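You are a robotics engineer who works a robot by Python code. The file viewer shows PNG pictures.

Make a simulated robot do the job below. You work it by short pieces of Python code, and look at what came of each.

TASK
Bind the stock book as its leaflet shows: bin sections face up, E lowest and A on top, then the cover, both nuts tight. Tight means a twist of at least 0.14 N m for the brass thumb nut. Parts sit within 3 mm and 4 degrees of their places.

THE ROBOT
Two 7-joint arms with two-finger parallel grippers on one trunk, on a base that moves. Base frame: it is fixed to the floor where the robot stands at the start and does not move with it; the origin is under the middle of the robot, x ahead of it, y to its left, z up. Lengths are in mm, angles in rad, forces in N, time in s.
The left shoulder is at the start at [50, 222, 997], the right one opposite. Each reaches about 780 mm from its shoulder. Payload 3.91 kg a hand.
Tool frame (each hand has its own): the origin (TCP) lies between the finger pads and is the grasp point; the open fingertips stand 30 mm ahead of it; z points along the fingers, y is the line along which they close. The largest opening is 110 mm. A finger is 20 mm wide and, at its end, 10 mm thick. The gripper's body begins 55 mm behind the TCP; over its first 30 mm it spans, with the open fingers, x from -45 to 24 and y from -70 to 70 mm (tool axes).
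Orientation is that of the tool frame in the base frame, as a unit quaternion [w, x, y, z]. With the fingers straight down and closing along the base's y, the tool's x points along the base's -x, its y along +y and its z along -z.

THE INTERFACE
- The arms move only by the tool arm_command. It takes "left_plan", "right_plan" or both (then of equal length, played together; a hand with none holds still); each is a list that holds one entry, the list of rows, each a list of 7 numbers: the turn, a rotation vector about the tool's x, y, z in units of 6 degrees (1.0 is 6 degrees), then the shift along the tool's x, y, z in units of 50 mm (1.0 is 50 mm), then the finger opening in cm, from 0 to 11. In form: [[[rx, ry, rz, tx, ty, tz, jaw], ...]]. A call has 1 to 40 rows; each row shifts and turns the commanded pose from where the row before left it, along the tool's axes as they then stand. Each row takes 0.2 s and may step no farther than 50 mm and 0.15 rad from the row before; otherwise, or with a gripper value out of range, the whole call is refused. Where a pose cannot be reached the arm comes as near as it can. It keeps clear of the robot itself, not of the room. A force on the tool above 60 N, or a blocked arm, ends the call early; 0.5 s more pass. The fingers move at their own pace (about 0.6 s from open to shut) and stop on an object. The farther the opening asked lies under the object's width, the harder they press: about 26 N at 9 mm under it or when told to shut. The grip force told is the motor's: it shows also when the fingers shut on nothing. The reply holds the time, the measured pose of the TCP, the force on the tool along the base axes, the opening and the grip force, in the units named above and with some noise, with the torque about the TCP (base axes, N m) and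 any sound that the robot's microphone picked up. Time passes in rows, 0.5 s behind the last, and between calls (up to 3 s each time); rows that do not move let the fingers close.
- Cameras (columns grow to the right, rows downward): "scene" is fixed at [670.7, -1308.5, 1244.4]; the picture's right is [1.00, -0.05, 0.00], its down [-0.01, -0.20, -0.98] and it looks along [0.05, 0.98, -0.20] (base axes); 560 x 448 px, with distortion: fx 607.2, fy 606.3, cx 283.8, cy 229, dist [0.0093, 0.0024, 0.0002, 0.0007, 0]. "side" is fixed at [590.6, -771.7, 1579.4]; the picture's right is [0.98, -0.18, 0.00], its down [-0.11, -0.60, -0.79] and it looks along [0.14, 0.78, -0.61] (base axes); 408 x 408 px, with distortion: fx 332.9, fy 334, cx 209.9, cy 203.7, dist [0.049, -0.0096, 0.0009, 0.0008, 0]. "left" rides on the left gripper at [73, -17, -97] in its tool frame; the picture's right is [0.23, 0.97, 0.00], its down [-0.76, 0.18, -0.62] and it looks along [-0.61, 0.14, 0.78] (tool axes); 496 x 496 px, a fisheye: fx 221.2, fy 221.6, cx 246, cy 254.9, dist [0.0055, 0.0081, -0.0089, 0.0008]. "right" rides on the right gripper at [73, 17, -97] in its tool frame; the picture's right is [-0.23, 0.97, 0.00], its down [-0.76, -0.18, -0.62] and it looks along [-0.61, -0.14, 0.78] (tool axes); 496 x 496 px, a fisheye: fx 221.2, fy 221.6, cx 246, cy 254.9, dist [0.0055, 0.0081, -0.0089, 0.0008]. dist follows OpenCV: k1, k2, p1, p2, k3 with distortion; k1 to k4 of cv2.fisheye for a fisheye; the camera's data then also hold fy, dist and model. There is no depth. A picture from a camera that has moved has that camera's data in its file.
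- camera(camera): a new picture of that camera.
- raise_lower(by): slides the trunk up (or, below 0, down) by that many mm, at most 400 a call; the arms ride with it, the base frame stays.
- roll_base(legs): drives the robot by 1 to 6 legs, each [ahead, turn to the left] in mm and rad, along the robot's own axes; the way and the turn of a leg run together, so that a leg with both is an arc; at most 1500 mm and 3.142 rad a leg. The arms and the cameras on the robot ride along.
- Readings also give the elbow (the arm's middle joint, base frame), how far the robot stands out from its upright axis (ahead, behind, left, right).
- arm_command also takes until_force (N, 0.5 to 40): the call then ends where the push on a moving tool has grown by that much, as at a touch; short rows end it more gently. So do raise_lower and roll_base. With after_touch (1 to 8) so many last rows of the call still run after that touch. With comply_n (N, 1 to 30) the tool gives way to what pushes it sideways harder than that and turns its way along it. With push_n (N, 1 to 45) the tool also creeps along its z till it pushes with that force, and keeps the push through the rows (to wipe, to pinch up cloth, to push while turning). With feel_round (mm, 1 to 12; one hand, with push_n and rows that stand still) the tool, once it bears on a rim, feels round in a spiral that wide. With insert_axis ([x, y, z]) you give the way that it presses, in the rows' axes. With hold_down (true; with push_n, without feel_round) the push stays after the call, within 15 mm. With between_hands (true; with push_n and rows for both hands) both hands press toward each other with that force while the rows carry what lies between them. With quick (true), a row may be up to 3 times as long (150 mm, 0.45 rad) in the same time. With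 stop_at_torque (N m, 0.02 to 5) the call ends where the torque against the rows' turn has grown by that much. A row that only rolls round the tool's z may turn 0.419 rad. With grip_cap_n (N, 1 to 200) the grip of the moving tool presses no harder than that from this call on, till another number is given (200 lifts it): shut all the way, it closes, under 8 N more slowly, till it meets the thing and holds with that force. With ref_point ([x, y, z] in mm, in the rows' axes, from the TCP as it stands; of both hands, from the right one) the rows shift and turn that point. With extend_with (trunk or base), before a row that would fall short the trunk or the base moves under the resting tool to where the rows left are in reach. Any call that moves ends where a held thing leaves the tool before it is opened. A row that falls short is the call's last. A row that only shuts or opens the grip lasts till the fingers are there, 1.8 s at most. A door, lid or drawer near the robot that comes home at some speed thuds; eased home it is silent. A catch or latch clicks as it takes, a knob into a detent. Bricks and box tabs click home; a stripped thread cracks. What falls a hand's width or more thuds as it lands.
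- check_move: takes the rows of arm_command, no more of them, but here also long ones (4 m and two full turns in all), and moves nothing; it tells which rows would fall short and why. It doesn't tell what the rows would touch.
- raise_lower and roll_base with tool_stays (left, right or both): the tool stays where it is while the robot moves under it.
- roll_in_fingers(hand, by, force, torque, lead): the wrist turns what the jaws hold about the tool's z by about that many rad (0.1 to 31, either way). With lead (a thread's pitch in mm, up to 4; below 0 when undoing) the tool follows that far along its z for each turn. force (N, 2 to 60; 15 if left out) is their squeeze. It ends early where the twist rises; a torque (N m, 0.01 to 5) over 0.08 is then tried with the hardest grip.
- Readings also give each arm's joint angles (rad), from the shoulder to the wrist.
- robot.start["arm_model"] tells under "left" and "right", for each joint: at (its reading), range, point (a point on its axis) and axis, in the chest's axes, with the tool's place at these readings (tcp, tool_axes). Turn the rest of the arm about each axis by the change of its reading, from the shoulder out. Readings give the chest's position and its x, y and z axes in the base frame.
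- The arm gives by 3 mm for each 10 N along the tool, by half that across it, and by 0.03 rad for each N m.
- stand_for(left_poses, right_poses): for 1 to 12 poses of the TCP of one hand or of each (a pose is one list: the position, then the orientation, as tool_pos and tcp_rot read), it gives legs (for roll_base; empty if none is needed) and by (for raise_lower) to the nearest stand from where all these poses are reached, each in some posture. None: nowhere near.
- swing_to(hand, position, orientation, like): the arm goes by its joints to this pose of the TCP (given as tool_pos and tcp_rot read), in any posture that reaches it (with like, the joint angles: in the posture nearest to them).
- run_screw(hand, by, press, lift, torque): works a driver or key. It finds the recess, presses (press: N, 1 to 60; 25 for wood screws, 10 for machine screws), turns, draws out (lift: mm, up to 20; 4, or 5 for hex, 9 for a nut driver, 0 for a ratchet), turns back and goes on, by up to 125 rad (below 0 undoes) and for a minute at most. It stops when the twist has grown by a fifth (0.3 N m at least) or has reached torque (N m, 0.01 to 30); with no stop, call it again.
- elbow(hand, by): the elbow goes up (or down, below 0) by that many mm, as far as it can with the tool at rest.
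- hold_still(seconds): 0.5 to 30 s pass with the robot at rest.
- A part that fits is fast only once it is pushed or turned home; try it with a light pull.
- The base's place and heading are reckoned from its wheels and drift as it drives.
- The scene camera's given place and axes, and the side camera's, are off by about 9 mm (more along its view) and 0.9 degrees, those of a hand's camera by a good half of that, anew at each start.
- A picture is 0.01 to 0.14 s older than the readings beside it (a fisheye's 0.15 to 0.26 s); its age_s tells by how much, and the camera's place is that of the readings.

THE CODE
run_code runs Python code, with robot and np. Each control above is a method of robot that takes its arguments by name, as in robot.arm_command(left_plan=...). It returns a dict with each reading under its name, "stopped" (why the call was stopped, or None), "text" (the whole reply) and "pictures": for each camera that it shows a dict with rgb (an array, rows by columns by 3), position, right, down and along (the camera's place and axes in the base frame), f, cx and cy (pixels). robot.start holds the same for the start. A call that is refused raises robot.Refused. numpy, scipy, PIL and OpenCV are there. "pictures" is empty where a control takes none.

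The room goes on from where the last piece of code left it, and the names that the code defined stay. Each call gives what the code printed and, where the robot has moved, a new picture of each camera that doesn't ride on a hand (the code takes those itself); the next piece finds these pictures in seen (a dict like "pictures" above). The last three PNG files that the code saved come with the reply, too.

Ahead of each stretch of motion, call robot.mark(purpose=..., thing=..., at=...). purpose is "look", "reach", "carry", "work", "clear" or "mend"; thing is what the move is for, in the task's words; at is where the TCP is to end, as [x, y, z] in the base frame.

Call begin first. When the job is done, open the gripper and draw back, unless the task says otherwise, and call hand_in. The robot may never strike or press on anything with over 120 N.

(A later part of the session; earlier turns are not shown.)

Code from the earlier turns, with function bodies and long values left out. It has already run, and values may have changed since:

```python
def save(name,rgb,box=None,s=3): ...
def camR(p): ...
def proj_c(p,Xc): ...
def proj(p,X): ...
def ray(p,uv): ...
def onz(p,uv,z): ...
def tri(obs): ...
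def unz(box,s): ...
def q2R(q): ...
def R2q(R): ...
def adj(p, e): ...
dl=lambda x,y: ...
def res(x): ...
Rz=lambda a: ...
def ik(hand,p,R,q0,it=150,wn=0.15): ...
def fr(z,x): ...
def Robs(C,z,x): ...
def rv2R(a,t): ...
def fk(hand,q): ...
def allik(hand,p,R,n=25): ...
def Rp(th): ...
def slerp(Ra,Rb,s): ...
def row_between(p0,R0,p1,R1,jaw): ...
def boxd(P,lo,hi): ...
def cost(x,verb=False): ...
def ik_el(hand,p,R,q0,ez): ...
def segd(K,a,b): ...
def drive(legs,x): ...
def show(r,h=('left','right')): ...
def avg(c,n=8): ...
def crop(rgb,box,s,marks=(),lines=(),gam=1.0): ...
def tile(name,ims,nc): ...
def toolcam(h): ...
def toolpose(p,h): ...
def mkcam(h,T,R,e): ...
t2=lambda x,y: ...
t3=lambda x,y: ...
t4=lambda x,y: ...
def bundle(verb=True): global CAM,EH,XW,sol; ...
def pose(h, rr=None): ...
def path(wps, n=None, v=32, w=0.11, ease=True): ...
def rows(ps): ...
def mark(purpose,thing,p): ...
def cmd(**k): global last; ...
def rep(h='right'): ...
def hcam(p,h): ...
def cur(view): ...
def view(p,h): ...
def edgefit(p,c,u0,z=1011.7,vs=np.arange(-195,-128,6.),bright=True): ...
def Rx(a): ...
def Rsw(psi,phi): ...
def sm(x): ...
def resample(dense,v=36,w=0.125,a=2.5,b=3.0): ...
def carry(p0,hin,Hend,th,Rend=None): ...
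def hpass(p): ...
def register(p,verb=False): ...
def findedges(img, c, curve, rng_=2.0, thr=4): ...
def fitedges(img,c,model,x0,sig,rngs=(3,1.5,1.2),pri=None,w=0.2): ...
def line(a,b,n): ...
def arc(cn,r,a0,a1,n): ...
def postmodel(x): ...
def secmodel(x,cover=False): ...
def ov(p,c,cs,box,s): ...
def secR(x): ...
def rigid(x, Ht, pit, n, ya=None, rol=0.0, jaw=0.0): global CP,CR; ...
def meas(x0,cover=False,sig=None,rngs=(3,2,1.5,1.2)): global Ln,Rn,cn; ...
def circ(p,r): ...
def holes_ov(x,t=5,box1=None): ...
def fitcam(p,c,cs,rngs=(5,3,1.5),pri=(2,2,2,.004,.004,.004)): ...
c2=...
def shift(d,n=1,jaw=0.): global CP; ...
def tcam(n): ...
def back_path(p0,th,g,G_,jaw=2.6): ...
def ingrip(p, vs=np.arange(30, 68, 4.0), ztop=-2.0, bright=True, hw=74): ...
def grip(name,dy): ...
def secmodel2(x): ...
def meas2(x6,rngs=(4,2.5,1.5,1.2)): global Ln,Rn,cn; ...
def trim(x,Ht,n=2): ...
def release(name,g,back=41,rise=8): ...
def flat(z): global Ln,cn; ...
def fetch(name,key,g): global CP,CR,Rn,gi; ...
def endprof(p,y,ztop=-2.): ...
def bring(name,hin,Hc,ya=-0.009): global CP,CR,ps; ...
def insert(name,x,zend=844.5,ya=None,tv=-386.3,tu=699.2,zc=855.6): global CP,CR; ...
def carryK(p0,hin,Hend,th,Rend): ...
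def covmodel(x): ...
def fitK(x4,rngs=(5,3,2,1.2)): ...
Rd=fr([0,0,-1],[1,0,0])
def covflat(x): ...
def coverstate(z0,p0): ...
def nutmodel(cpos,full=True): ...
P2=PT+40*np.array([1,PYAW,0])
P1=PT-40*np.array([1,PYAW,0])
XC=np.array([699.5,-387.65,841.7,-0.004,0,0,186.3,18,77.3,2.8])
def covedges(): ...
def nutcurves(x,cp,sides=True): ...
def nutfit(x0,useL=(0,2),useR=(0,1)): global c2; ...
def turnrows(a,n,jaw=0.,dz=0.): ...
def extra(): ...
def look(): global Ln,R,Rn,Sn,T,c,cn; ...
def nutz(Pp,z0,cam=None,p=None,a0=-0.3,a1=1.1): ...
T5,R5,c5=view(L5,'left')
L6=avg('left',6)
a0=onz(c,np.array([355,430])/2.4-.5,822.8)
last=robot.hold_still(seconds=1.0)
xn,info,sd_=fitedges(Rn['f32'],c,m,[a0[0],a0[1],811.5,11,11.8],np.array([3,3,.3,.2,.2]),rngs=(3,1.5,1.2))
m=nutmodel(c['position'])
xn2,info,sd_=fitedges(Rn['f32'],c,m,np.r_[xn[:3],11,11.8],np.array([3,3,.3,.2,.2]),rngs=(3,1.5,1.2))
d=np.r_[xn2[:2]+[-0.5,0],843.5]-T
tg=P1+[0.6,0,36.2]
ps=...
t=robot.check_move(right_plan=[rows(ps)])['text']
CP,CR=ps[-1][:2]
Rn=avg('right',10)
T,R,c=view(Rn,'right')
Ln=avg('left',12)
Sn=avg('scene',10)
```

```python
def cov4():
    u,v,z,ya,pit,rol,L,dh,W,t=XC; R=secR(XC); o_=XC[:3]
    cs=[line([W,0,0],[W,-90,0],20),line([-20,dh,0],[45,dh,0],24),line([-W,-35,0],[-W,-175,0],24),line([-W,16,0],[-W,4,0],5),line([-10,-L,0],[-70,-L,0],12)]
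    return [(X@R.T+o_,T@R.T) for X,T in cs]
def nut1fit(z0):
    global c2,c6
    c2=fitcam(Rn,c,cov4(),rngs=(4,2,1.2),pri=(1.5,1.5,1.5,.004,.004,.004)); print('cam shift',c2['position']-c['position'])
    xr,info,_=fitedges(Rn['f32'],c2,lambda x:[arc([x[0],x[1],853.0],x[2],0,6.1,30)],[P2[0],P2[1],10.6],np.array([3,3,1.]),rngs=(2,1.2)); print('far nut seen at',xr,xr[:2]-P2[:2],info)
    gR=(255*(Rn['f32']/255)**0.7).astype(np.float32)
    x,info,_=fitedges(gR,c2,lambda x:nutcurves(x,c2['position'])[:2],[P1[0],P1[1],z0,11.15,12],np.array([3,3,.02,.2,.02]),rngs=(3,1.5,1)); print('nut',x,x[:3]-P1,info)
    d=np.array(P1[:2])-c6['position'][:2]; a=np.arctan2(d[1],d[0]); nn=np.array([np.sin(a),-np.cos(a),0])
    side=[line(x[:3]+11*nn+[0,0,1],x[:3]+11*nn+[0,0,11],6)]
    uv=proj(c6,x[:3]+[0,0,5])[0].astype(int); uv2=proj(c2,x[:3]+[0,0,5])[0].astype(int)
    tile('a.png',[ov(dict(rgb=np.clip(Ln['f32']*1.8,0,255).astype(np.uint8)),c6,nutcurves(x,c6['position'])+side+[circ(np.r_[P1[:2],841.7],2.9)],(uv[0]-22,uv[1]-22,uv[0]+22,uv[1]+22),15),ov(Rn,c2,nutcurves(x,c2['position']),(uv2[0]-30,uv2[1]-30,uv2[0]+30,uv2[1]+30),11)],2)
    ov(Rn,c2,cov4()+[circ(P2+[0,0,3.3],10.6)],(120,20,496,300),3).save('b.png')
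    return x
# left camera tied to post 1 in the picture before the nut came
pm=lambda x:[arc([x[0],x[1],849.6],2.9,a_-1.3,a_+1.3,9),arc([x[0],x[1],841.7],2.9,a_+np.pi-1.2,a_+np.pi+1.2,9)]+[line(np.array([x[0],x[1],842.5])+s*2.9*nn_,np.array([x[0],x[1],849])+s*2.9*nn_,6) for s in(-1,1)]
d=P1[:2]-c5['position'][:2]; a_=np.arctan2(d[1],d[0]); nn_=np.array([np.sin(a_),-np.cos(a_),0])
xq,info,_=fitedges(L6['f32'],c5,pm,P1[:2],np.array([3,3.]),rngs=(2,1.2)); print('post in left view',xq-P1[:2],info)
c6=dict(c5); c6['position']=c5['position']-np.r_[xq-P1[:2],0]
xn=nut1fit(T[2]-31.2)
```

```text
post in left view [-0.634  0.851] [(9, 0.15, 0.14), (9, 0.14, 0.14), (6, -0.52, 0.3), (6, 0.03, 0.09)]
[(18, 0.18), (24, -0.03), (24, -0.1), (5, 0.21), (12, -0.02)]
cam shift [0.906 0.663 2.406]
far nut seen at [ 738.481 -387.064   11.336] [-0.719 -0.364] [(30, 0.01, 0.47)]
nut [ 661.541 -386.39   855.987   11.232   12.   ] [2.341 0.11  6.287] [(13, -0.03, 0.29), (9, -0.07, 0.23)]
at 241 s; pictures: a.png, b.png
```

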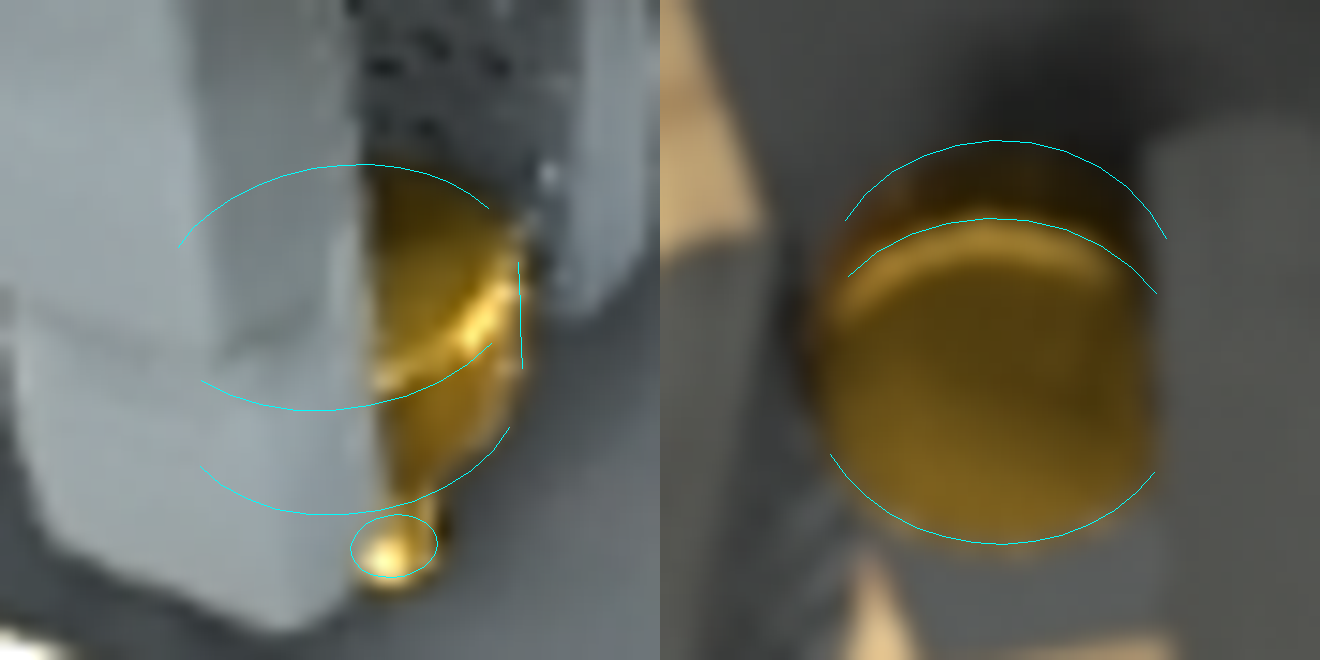

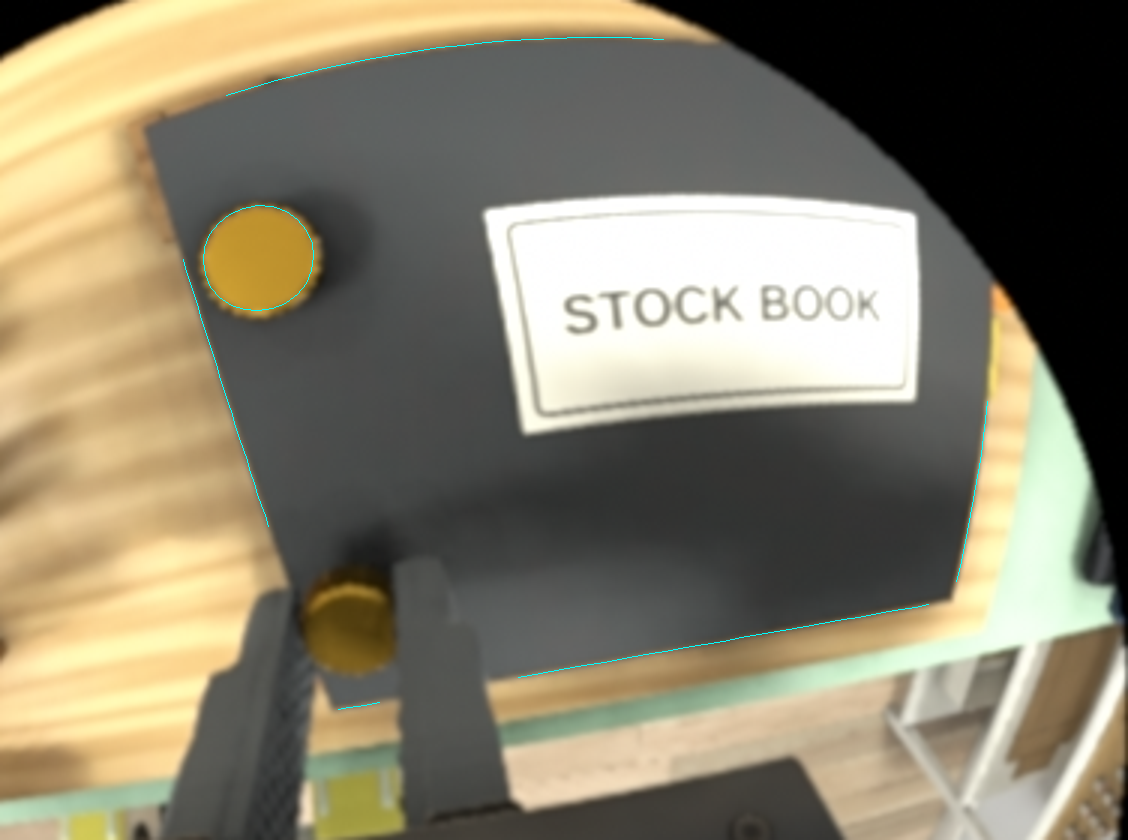

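```python
Tb=T.copy(); C_=CP.copy()
rw=shift([-2.0,-0.3,-3.5],2)+shift([0,0,-9],7)
mark('carry','brass thumb nut',C_+[-2,-.3,-9]); cmd(right_plan=[rw],until_force=4); rep()
Rn=avg('right',10); T,R,c=view(Rn,'right'); print(T,T-Tb); Ln=avg('left',12)
xn1=nut1fit(T[2]-31.2)
```

```text
t 242.6 stop stopped in row 8 (right hand): the force on the tool changed by as much as was asked; the commanded pose now lies on the row's line, as far along as the tool got right [ 659.427 -386.178  878.1  ] z [-0.002, 0.0003, -1.0] x [1.0, 0.0019, -0.002] F [-1.033  0.73  -0.4  ] M [ 0.041 -0.002 -0.01 ] gap 20.6 25.7 
   q [1.178, 0.976, -1.225, 2.285, -1.724, 1.723, 1.237] el [ 548.852 -649.664 1025.3  ] chest z 1089.6 
[ 658.669 -387.276  877.651] [-2.232  0.096 -9.536]
[(15, 0.08), (24, 0.01), (24, -0.0), (5, 0.11), (12, -0.06)]
cam shift [0.54  0.493 0.271]
far nut seen at [ 738.506 -386.884   11.203] [-0.694 -0.184] [(28, -0.01, 0.51)]
nut [ 660.05  -386.485  846.451   10.934   12.   ] [ 0.85   0.015 -3.249] [(14, 0.01, 0.3), (10, -0.03, 0.36)]
at 243 s; pictures: scene, side, a.png, b.png
```

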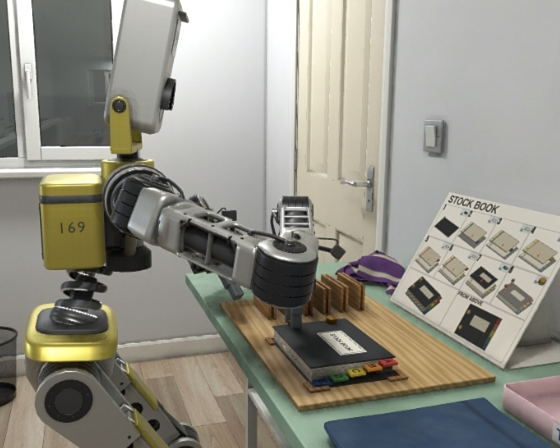

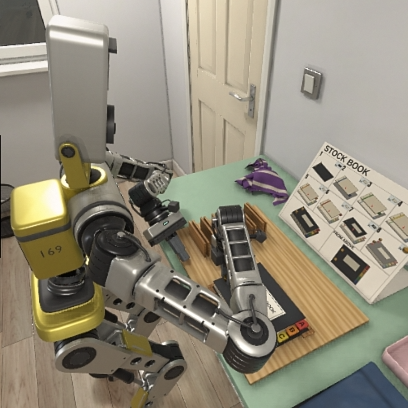

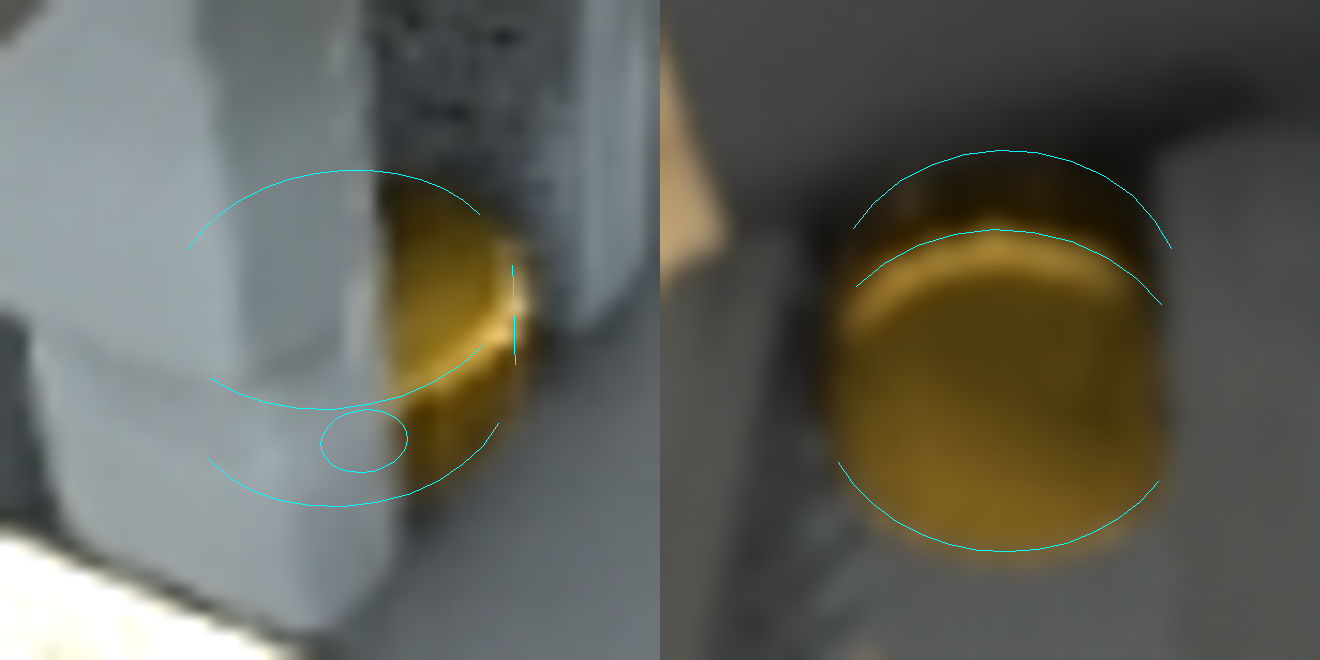

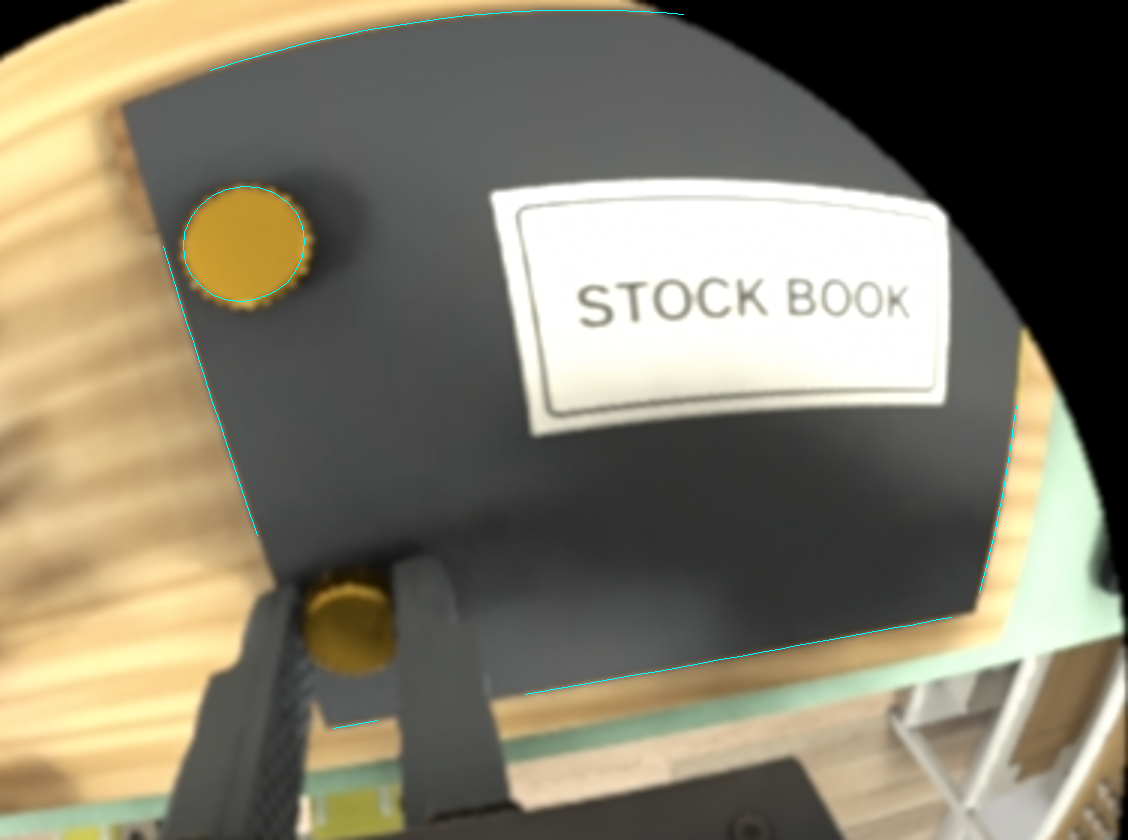

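```python
mark('work','brass thumb nut',T+[0,0,-4])
cmd(right_plan=[turnrows(0,1)+turnrows(1.55,7)+turnrows(0,1)],push_n=4,stop_at_torque=0.12); rep(); extra()
Rn=avg('right',6); T,R,c=view(Rn,'right'); print(T); Ln=avg('left',8); Sn=avg('scene',10)
def pics(): tile('c.png',[crop(Rn['rgb'],(190,175,290,275),7),crop(Ln['rgb'],(165,70,245,150),8.75,gam=.7),crop(Sn['rgb'],(272,303,316,347),16),crop(Ln['rgb'],(50,0,400,350),2)],2)
pics()
```

```text
t 244.7 stop None right [ 659.684 -387.404  876.7  ] z [0.006, 0.0021, -1.0] x [0.0278, -0.9996, -0.0019] F [1.387 4.595 4.6  ] M [ 0.159 -0.027  0.03 ] gap 20.6 25.9 
   q [1.093, 0.958, -1.133, 2.288, -1.756, 1.768, 2.773] el [ 542.895 -649.327 1016.2  ] chest z 1089.7 
["right joints allow a turn about the tool's z of: [0.175, -5.76]"]
[ 660.169 -386.831  877.388]
at 245 s; pictures: scene, side, c.png
```

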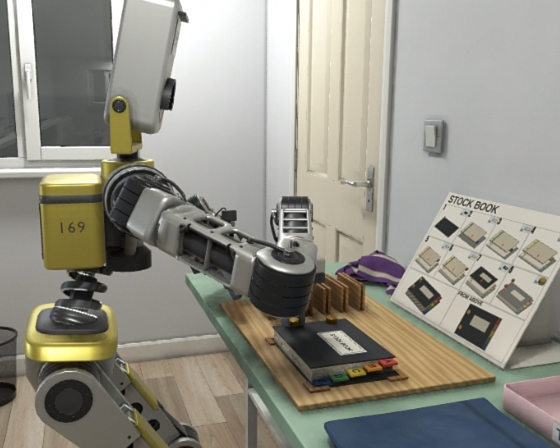

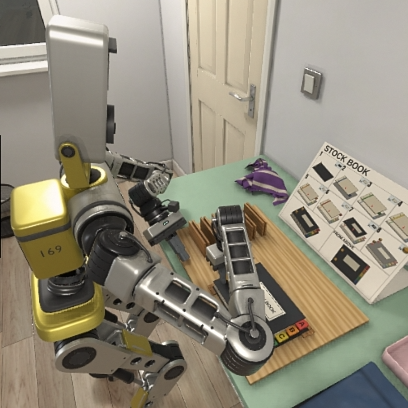

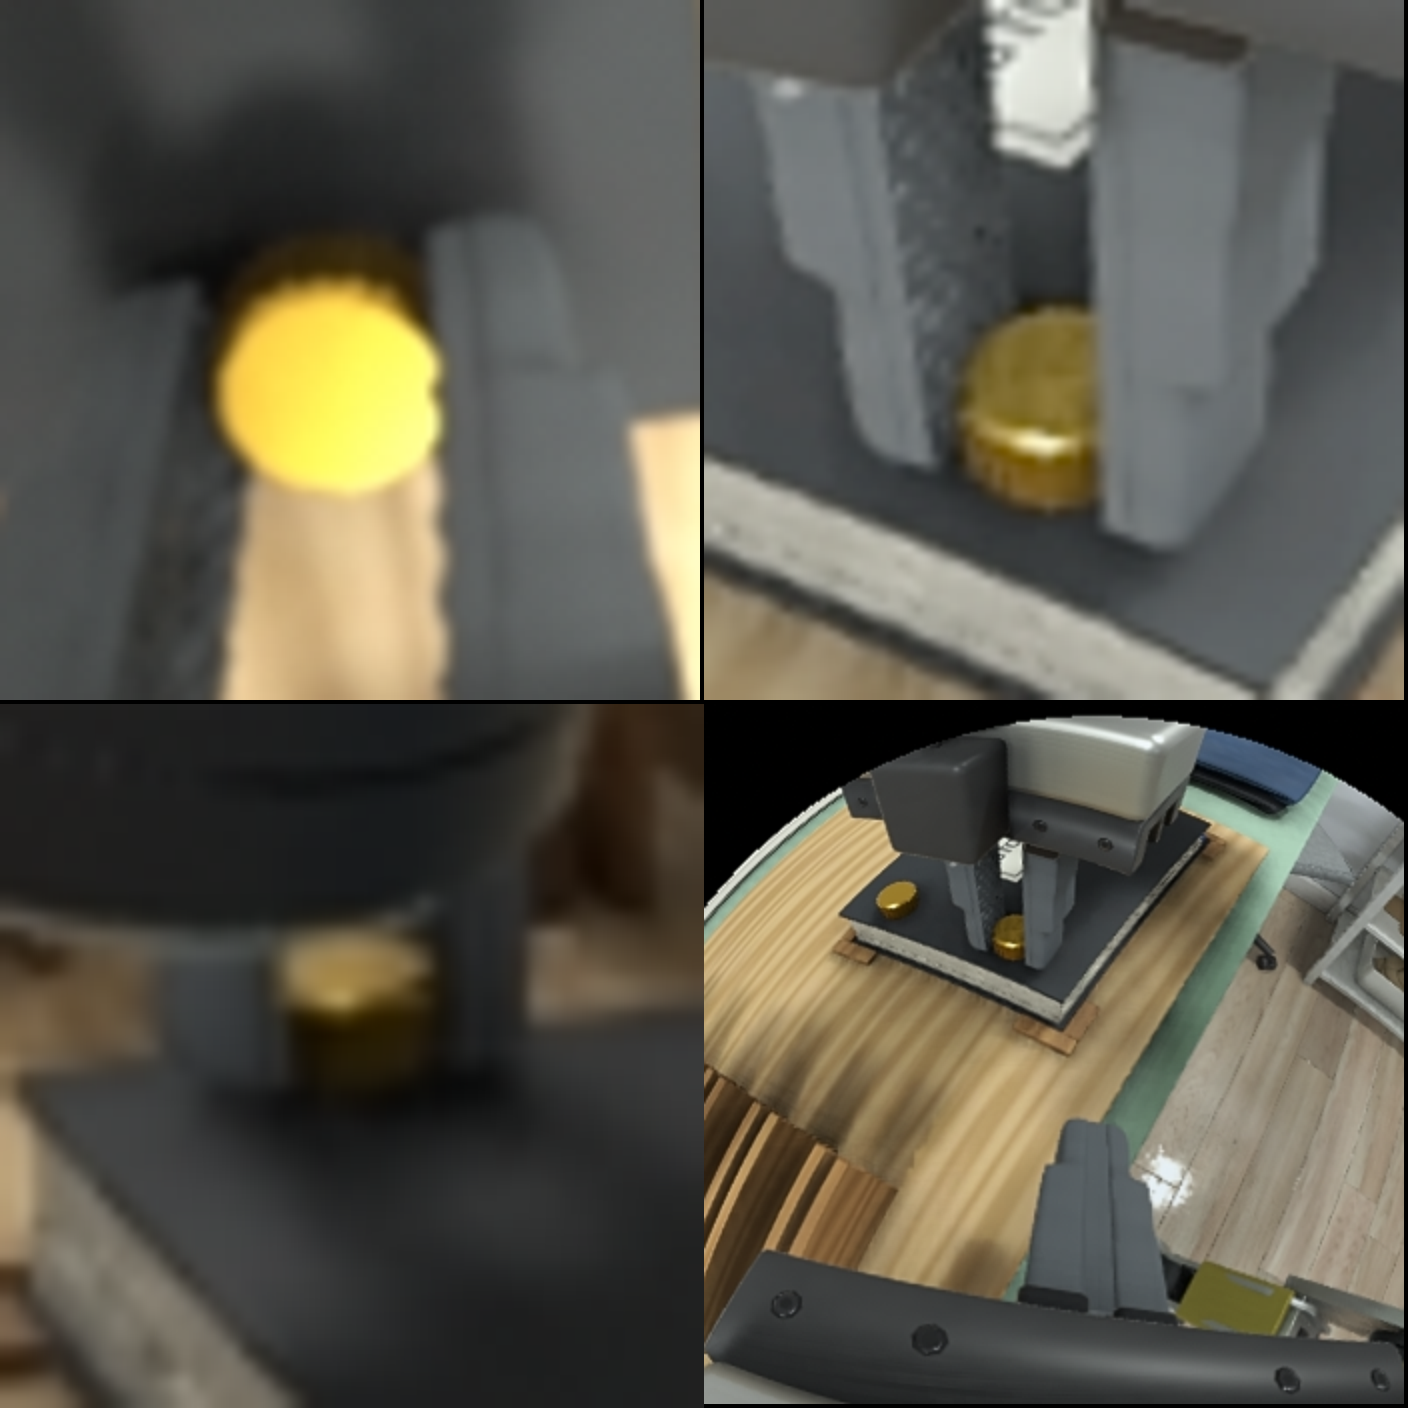

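```python
last=robot.roll_in_fingers(hand='right',by=27,force=15,torque=0.21,lead=1.0); rep(); extra(); rep('left')
Rn=avg('right',6); T,R,c=view(Rn,'right'); print(T); Ln=avg('left',8); Sn=avg('scene',10); pics()
```

```text
t 306.5 stop None right [ 658.791 -388.284  873.9  ] z [0.0156, 0.0006, -0.9999] x [0.1897, -0.9818, 0.0024] F [ 0.354 -0.211  1.2  ] M [-0.01   0.003  0.02 ] gap 32.9 0.1 
   q [0.806, 0.848, -0.824, 2.293, -1.883, 1.963, 2.555] el [ 536.649 -627.804  957.8  ] chest z 1090.7 
['fingers rolled: 18.675', 'strokes: 7']
t 306.5 stop None left [ 565.641 -280.249  905.1  ] z [0.2814, -0.6567, -0.6997] x [0.1823, -0.6793, 0.7109] F [-0.701 -0.937 -0.4  ] M [-0.01   0.035  0.   ] gap 0.0 20.3 
   q [0.956, 0.241, -1.435, 2.468, -2.609, 1.485, 0.73] el [633.67   76.202 924.2  ] chest z 1090.7 
[ 658.521 -387.643  874.404]
at 307 s; pictures: scene, side, c.png
```

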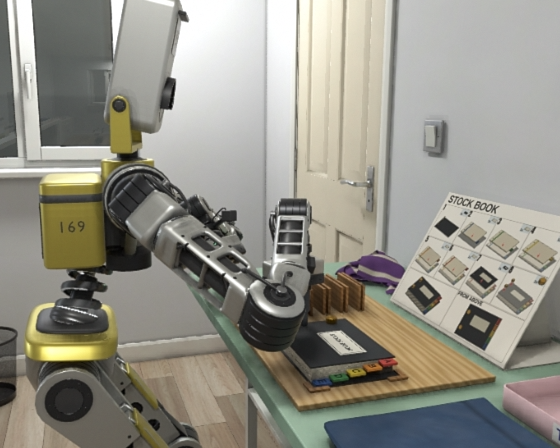

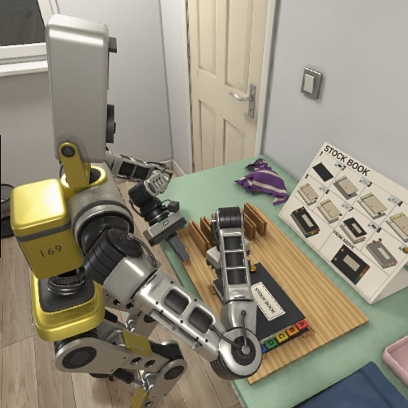

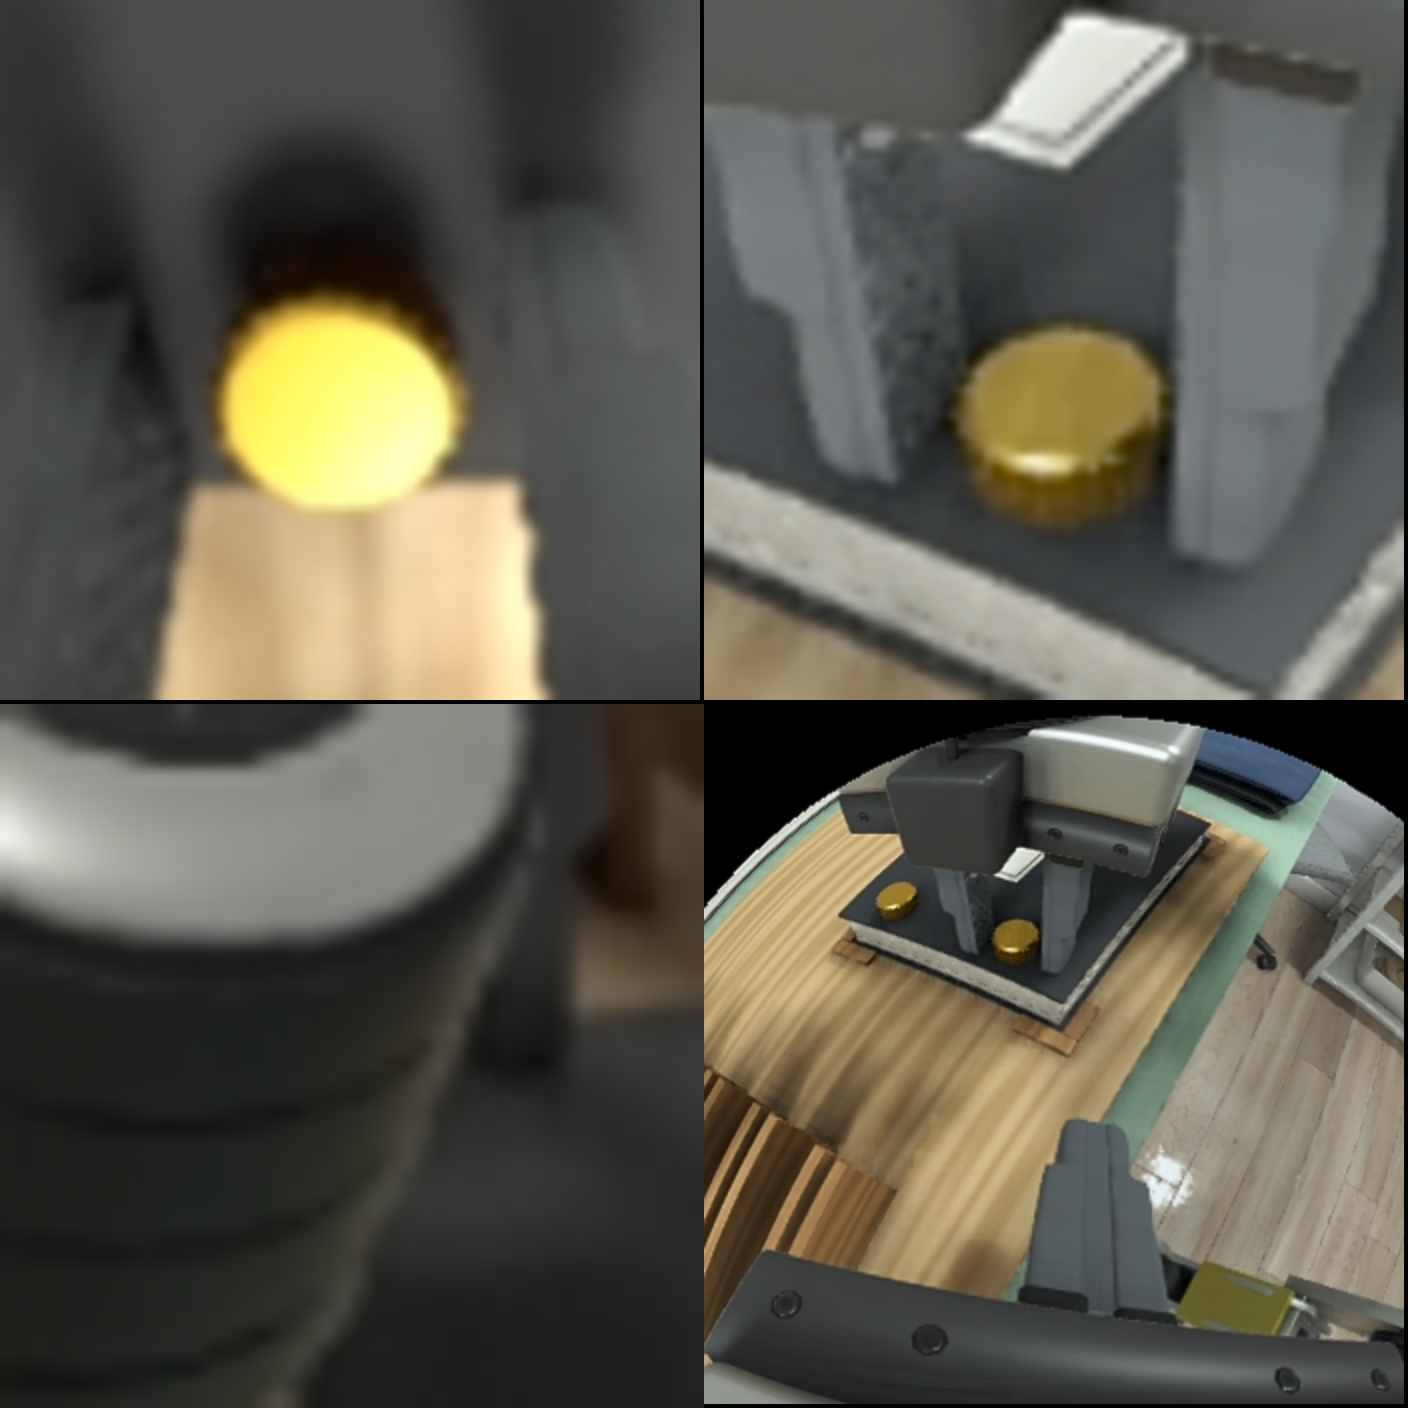

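```python
gL=(255*(Ln['f32']/255)**0.7).astype(np.float32)
def both():
    out=[]
    for Pp in (P1,P2):
        x,info,_=fitedges(gL,c6,lambda x:[nutcurves([x[0],x[1],x[2],11.15,12],c6['position'])[i] for i in (0,2)],[Pp[0],Pp[1],842.5],np.array([.05,.05,3]),rngs=(2.5,1.5,1)); print(x,info); out.append(x)
    return out
zs=both()
gR=(255*(Rn['f32']/255)**0.7).astype(np.float32)
x,info,_=fitedges(gR,c,lambda x:[arc([x[0],x[1],zs[0][2]+11.5],x[2],0,6.1,30)],[T[0],T[1],10.8],np.array([3,3,1.]),rngs=(3,1.2)); print(x,info,'tool axis at nut',T+R[:,2]*25, x[:2]-(T+R[:,2]*25)[:2])
```

```text
[ 659.162 -386.528  843.323] [(14, 0.0, 0.17), (12, 0.25, 0.34)]
[ 739.201 -387.662  841.671] [(14, 0.01, 0.08), (12, 0.1, 0.23)]
[ 659.036 -386.316   10.378] [(28, -0.03, 0.23)] tool axis at nut [ 658.884 -387.645  849.407] [0.152 1.329]
at 307 s; pictures: none, as the robot has not moved
```

```python
mark('work','brass thumb nut',T+[0,1,-1])
last=robot.elbow(hand='right',by=70); rep()
Rn=avg('right',6); T,R,c=view(Rn,'right'); gR=(255*(Rn['f32']/255)**0.7).astype(np.float32)
x,info,_=fitedges(gR,c,lambda x:[arc([x[0],x[1],zs[0][2]+11.5],x[2],0,6.1,30)],[x[0],x[1],10.5],np.array([3,3,1.]),rngs=(3,1.2)); d=x[:2]-(T+R[:,2]*25)[:2]; print(T,x,info,d)
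assert np.abs(d).max()<3.5
if np.linalg.norm(d)>0.7:
    CP,CR=T,R; cmd(right_plan=[shift(np.r_[d*0.85,0.],1,last['right_finger_gap']/10)]); rep()
last=robot.roll_in_fingers(hand='right',by=11,force=15,torque=0.21,lead=1.0); rep(); extra()
Rn=avg('right',6); T,R,c=view(Rn,'right'); print(T); Ln=avg('left',8); Sn=avg('scene',10); pics()
gL=(255*(Ln['f32']/255)**0.7).astype(np.float32); zs=both()
```

```text
t 307.7 stop None right [ 658.533 -388.101  873.8  ] z [0.0156, 0.0006, -0.9999] x [0.1897, -0.9818, 0.0024] F [0.  0.  0.6] M [-0.012 -0.007 -0.02 ] gap 32.9 0.0 
   q [1.15, 0.979, -1.222, 2.293, -1.761, 1.714, 2.62] el [ 544.759 -651.457 1023.7  ] chest z 1092.3 
[ 658.306 -387.465  874.349] [ 658.989 -386.637   10.371] [(28, -0.0, 0.25)] [0.322 0.813]
t 308.1 stop None right [ 658.706 -387.527  873.4  ] z [0.0128, 0.0008, -0.9999] x [0.1897, -0.9818, 0.0017] F [ 0.247 -0.91   2.1  ] M [-0.035  0.021  0.   ] gap 32.9 0.2 
   q [1.15, 0.974, -1.22, 2.293, -1.761, 1.717, 2.623] el [ 547.728 -651.309 1021.7  ] chest z 1092.2 
t 354.4 stop the twist at the wrist rose to the torque asked for right [ 659.1   -386.915  873.4  ] z [0.0225, 0.0034, -0.9997] x [0.4313, 0.9021, 0.0128] F [-0.518 -0.679  1.   ] M [ 0.007 -0.012  0.02 ] gap 52.9 0.1 
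   q [1.044, 0.955, -1.1, 2.3, -1.796, 1.775, 0.103] el [ 542.129 -649.096 1005.3  ] chest z 1092.2 
['fingers rolled: 6.789', 'strokes: 5', 'stopped: the twist at the wrist rose to the torque asked for']
[ 659.019 -386.418  873.537]
[ 659.21  -386.492  842.477] [(11, -0.01, 0.22), (8, -0.09, 0.2)]
[ 739.19  -386.716  842.077] [(14, 0.09, 0.17), (9, 0.1, 0.4)]
at 354 s; pictures: scene, side, c.png
```

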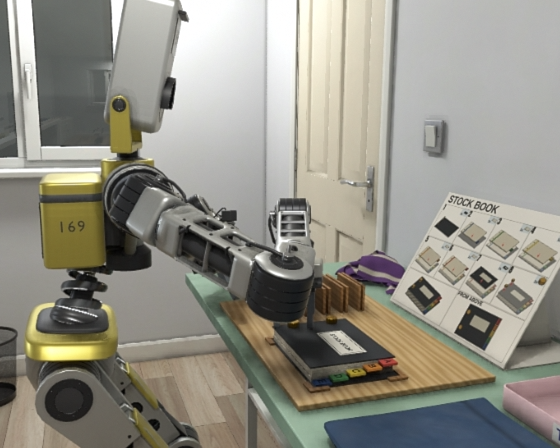

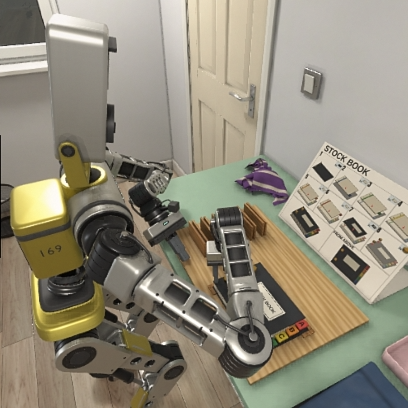

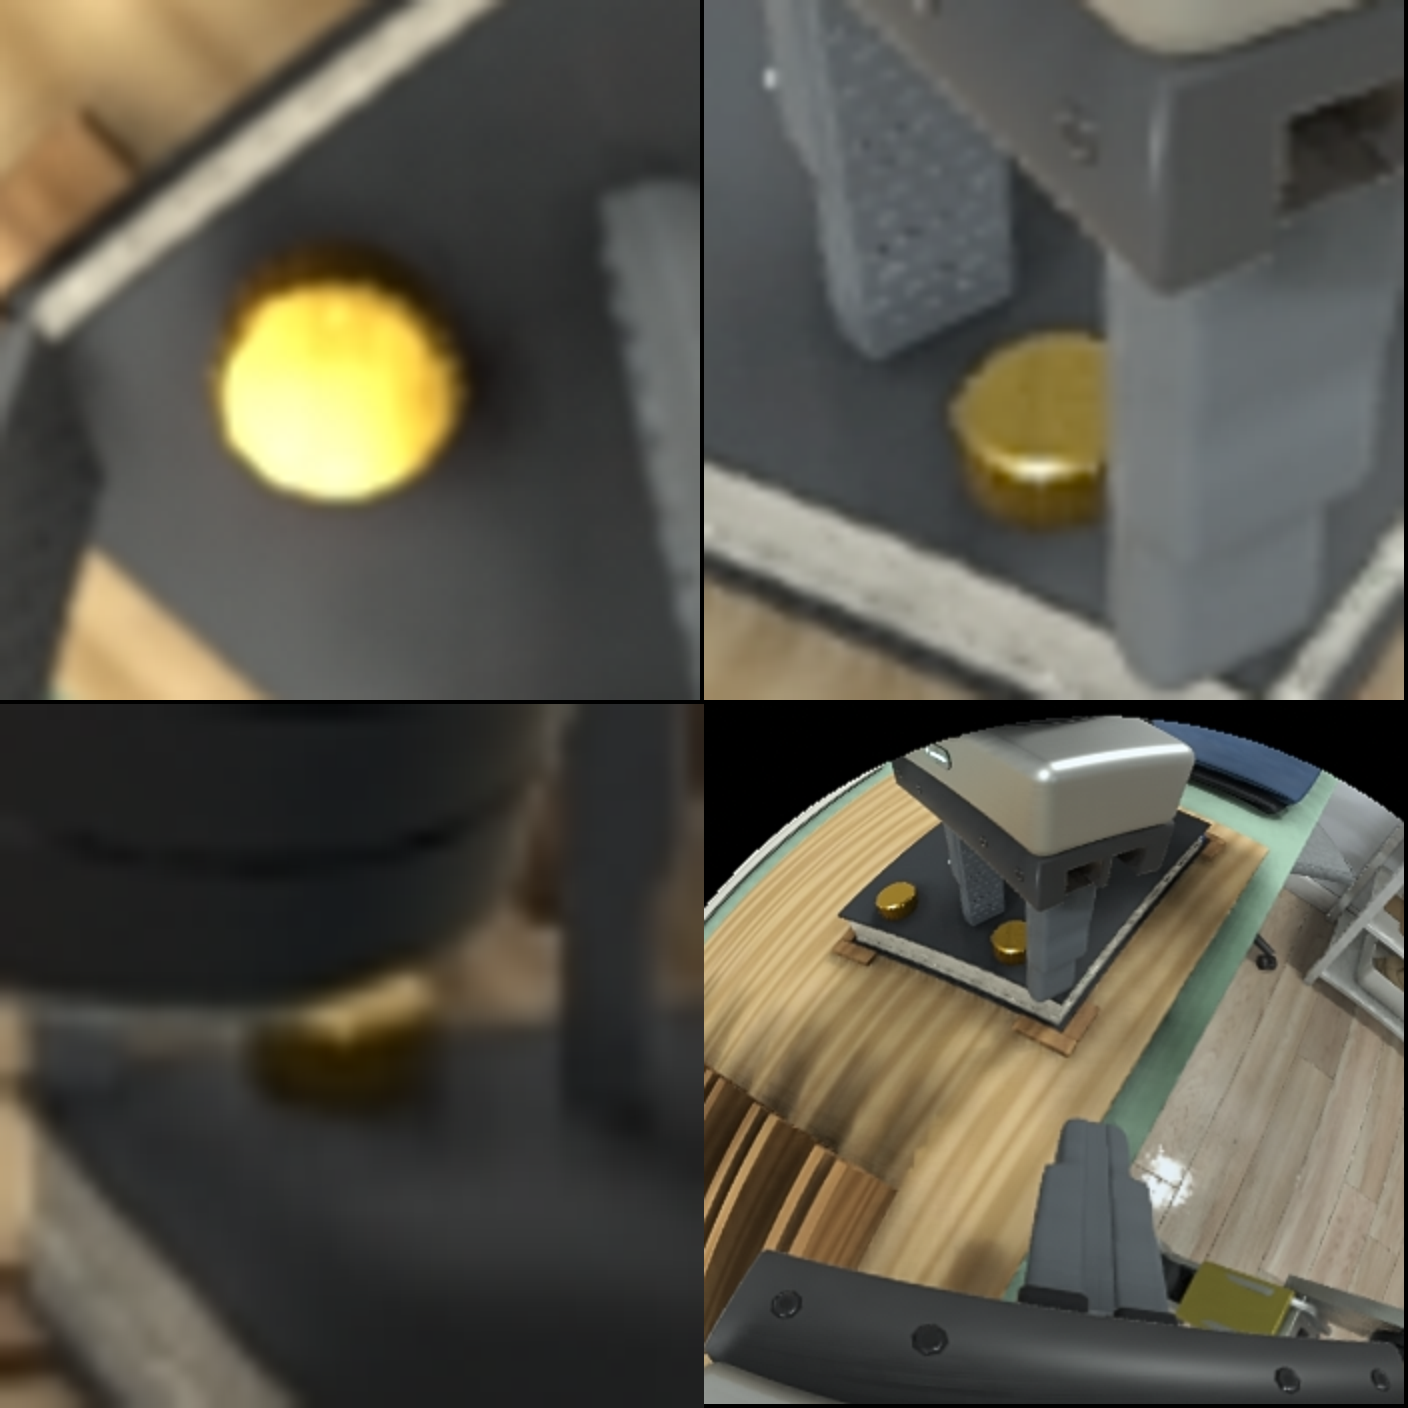

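```python
print(T, R)
print(pose('right'))
print(pose('left'))
```

```text
[ 659.019 -386.418  873.537] [[ 0.432  0.902  0.023]
 [ 0.902 -0.432  0.003]
 [ 0.013  0.019 -1.   ]]
(array([ 659.1  , -386.915,  873.4  ]), array([[ 0.431,  0.902,  0.023],
       [ 0.902, -0.431,  0.003],
       [ 0.013,  0.019, -1.   ]]))
(array([ 565.641, -280.249,  905.1  ]), array([[ 0.182, -0.942,  0.281],
       [-0.679, -0.328, -0.657],
       [ 0.711, -0.071, -0.7  ]]))
at 354 s; pictures: none, as the robot has not moved
```

```python
pr,Rr=T.copy(),R.copy()
pl,Rl=pose('left')
psr=path([(pr,Rr,5.3),(pr+[1,0,22],Rr,5.3),(pr+[12,-6,55],Rr,5.6),(np.array([735,-445,1000.]),Rr,7.0)],n=9)
psl=path([(pl,Rl,0.),(pl+[5,-12,35],Rl,6.0)],n=9)
for p in psr: print(p[0].round(1),round(p[2],2))
print(robot.check_move(right_plan=[rows(psr)])['text'])
print(robot.check_move(left_plan=[rows(psl)])['text'])
```

```text
[ 659.  -386.4  873.5] 5.3
[ 659.2 -386.4  881.4] 5.3
[ 660.3 -386.5  898.5] 5.33
[ 667.8 -390.5  921.6] 5.53
[ 677.6 -396.7  941. ] 5.8
[ 689.3 -405.5  958.9] 6.11
[ 703.1 -416.8  975.3] 6.42
[ 719.1 -430.7  989.5] 6.73
[ 730.5 -440.9  997.4] 6.93
[ 735. -445. 1000.] 7.0
every row is in reach
every row is in reach
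at 354 s; pictures: scene, side
```

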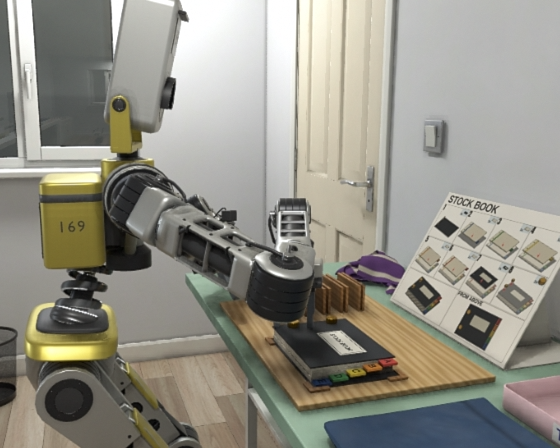

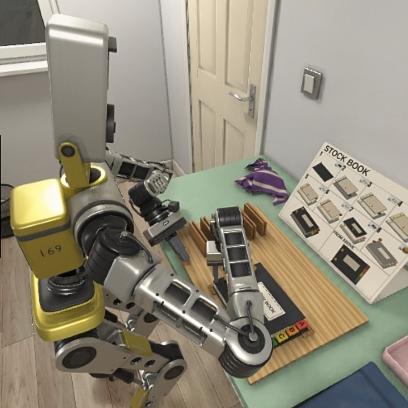

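```python
mark('clear','stock book',psr[-1][0])
cmd(right_plan=[rows(psr)],left_plan=[rows(psl)])
rep('right'); rep('left')
```

```text
t 356.9 stop None right [ 735.659 -446.799  999.8  ] z [0.028, 0.0059, -0.9996] x [0.4287, 0.9033, 0.0173] F [0.336 0.421 0.3  ] M [0.009 0.029 0.   ] gap 69.9 0.1 
   q [1.59, 1.005, -1.258, 1.941, -1.457, 1.854, -0.195] el [ 551.659 -654.898 1104.7  ] chest z 1092.7 
t 356.9 stop None left [ 570.138 -293.724  941.1  ] z [0.2771, -0.6562, -0.7019] x [0.1827, -0.6811, 0.709] F [-0.603  0.078  0.7  ] M [-0.063 -0.002  0.01 ] gap 59.6 0.0 
   q [1.03, 0.15, -1.333, 2.438, -2.484, 1.564, 0.744] el [648.002  56.206 941.6  ] chest z 1092.7 
at 357 s; pictures: scene, side
```

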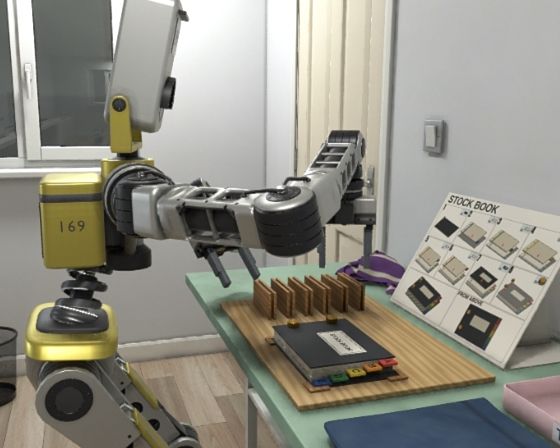

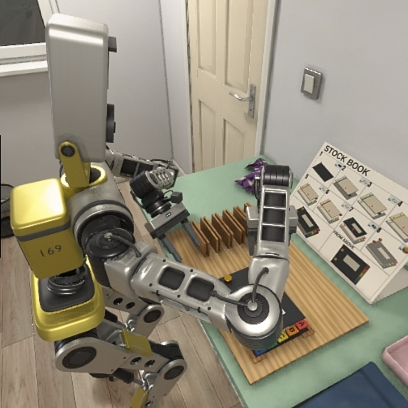

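```python
ps_=avg('scene',8); pl_=avg('left',6); pr_=avg('right',6)
save('f_scene.png',ps_['rgb'],(240,180,560,420),4)
save('f_left.png',pl_['rgb'],None,2)
save('f_right.png',pr_['rgb'],None,2)
```

```text
at 357 s; pictures: f_scene.png, f_left.png, f_right.png
```

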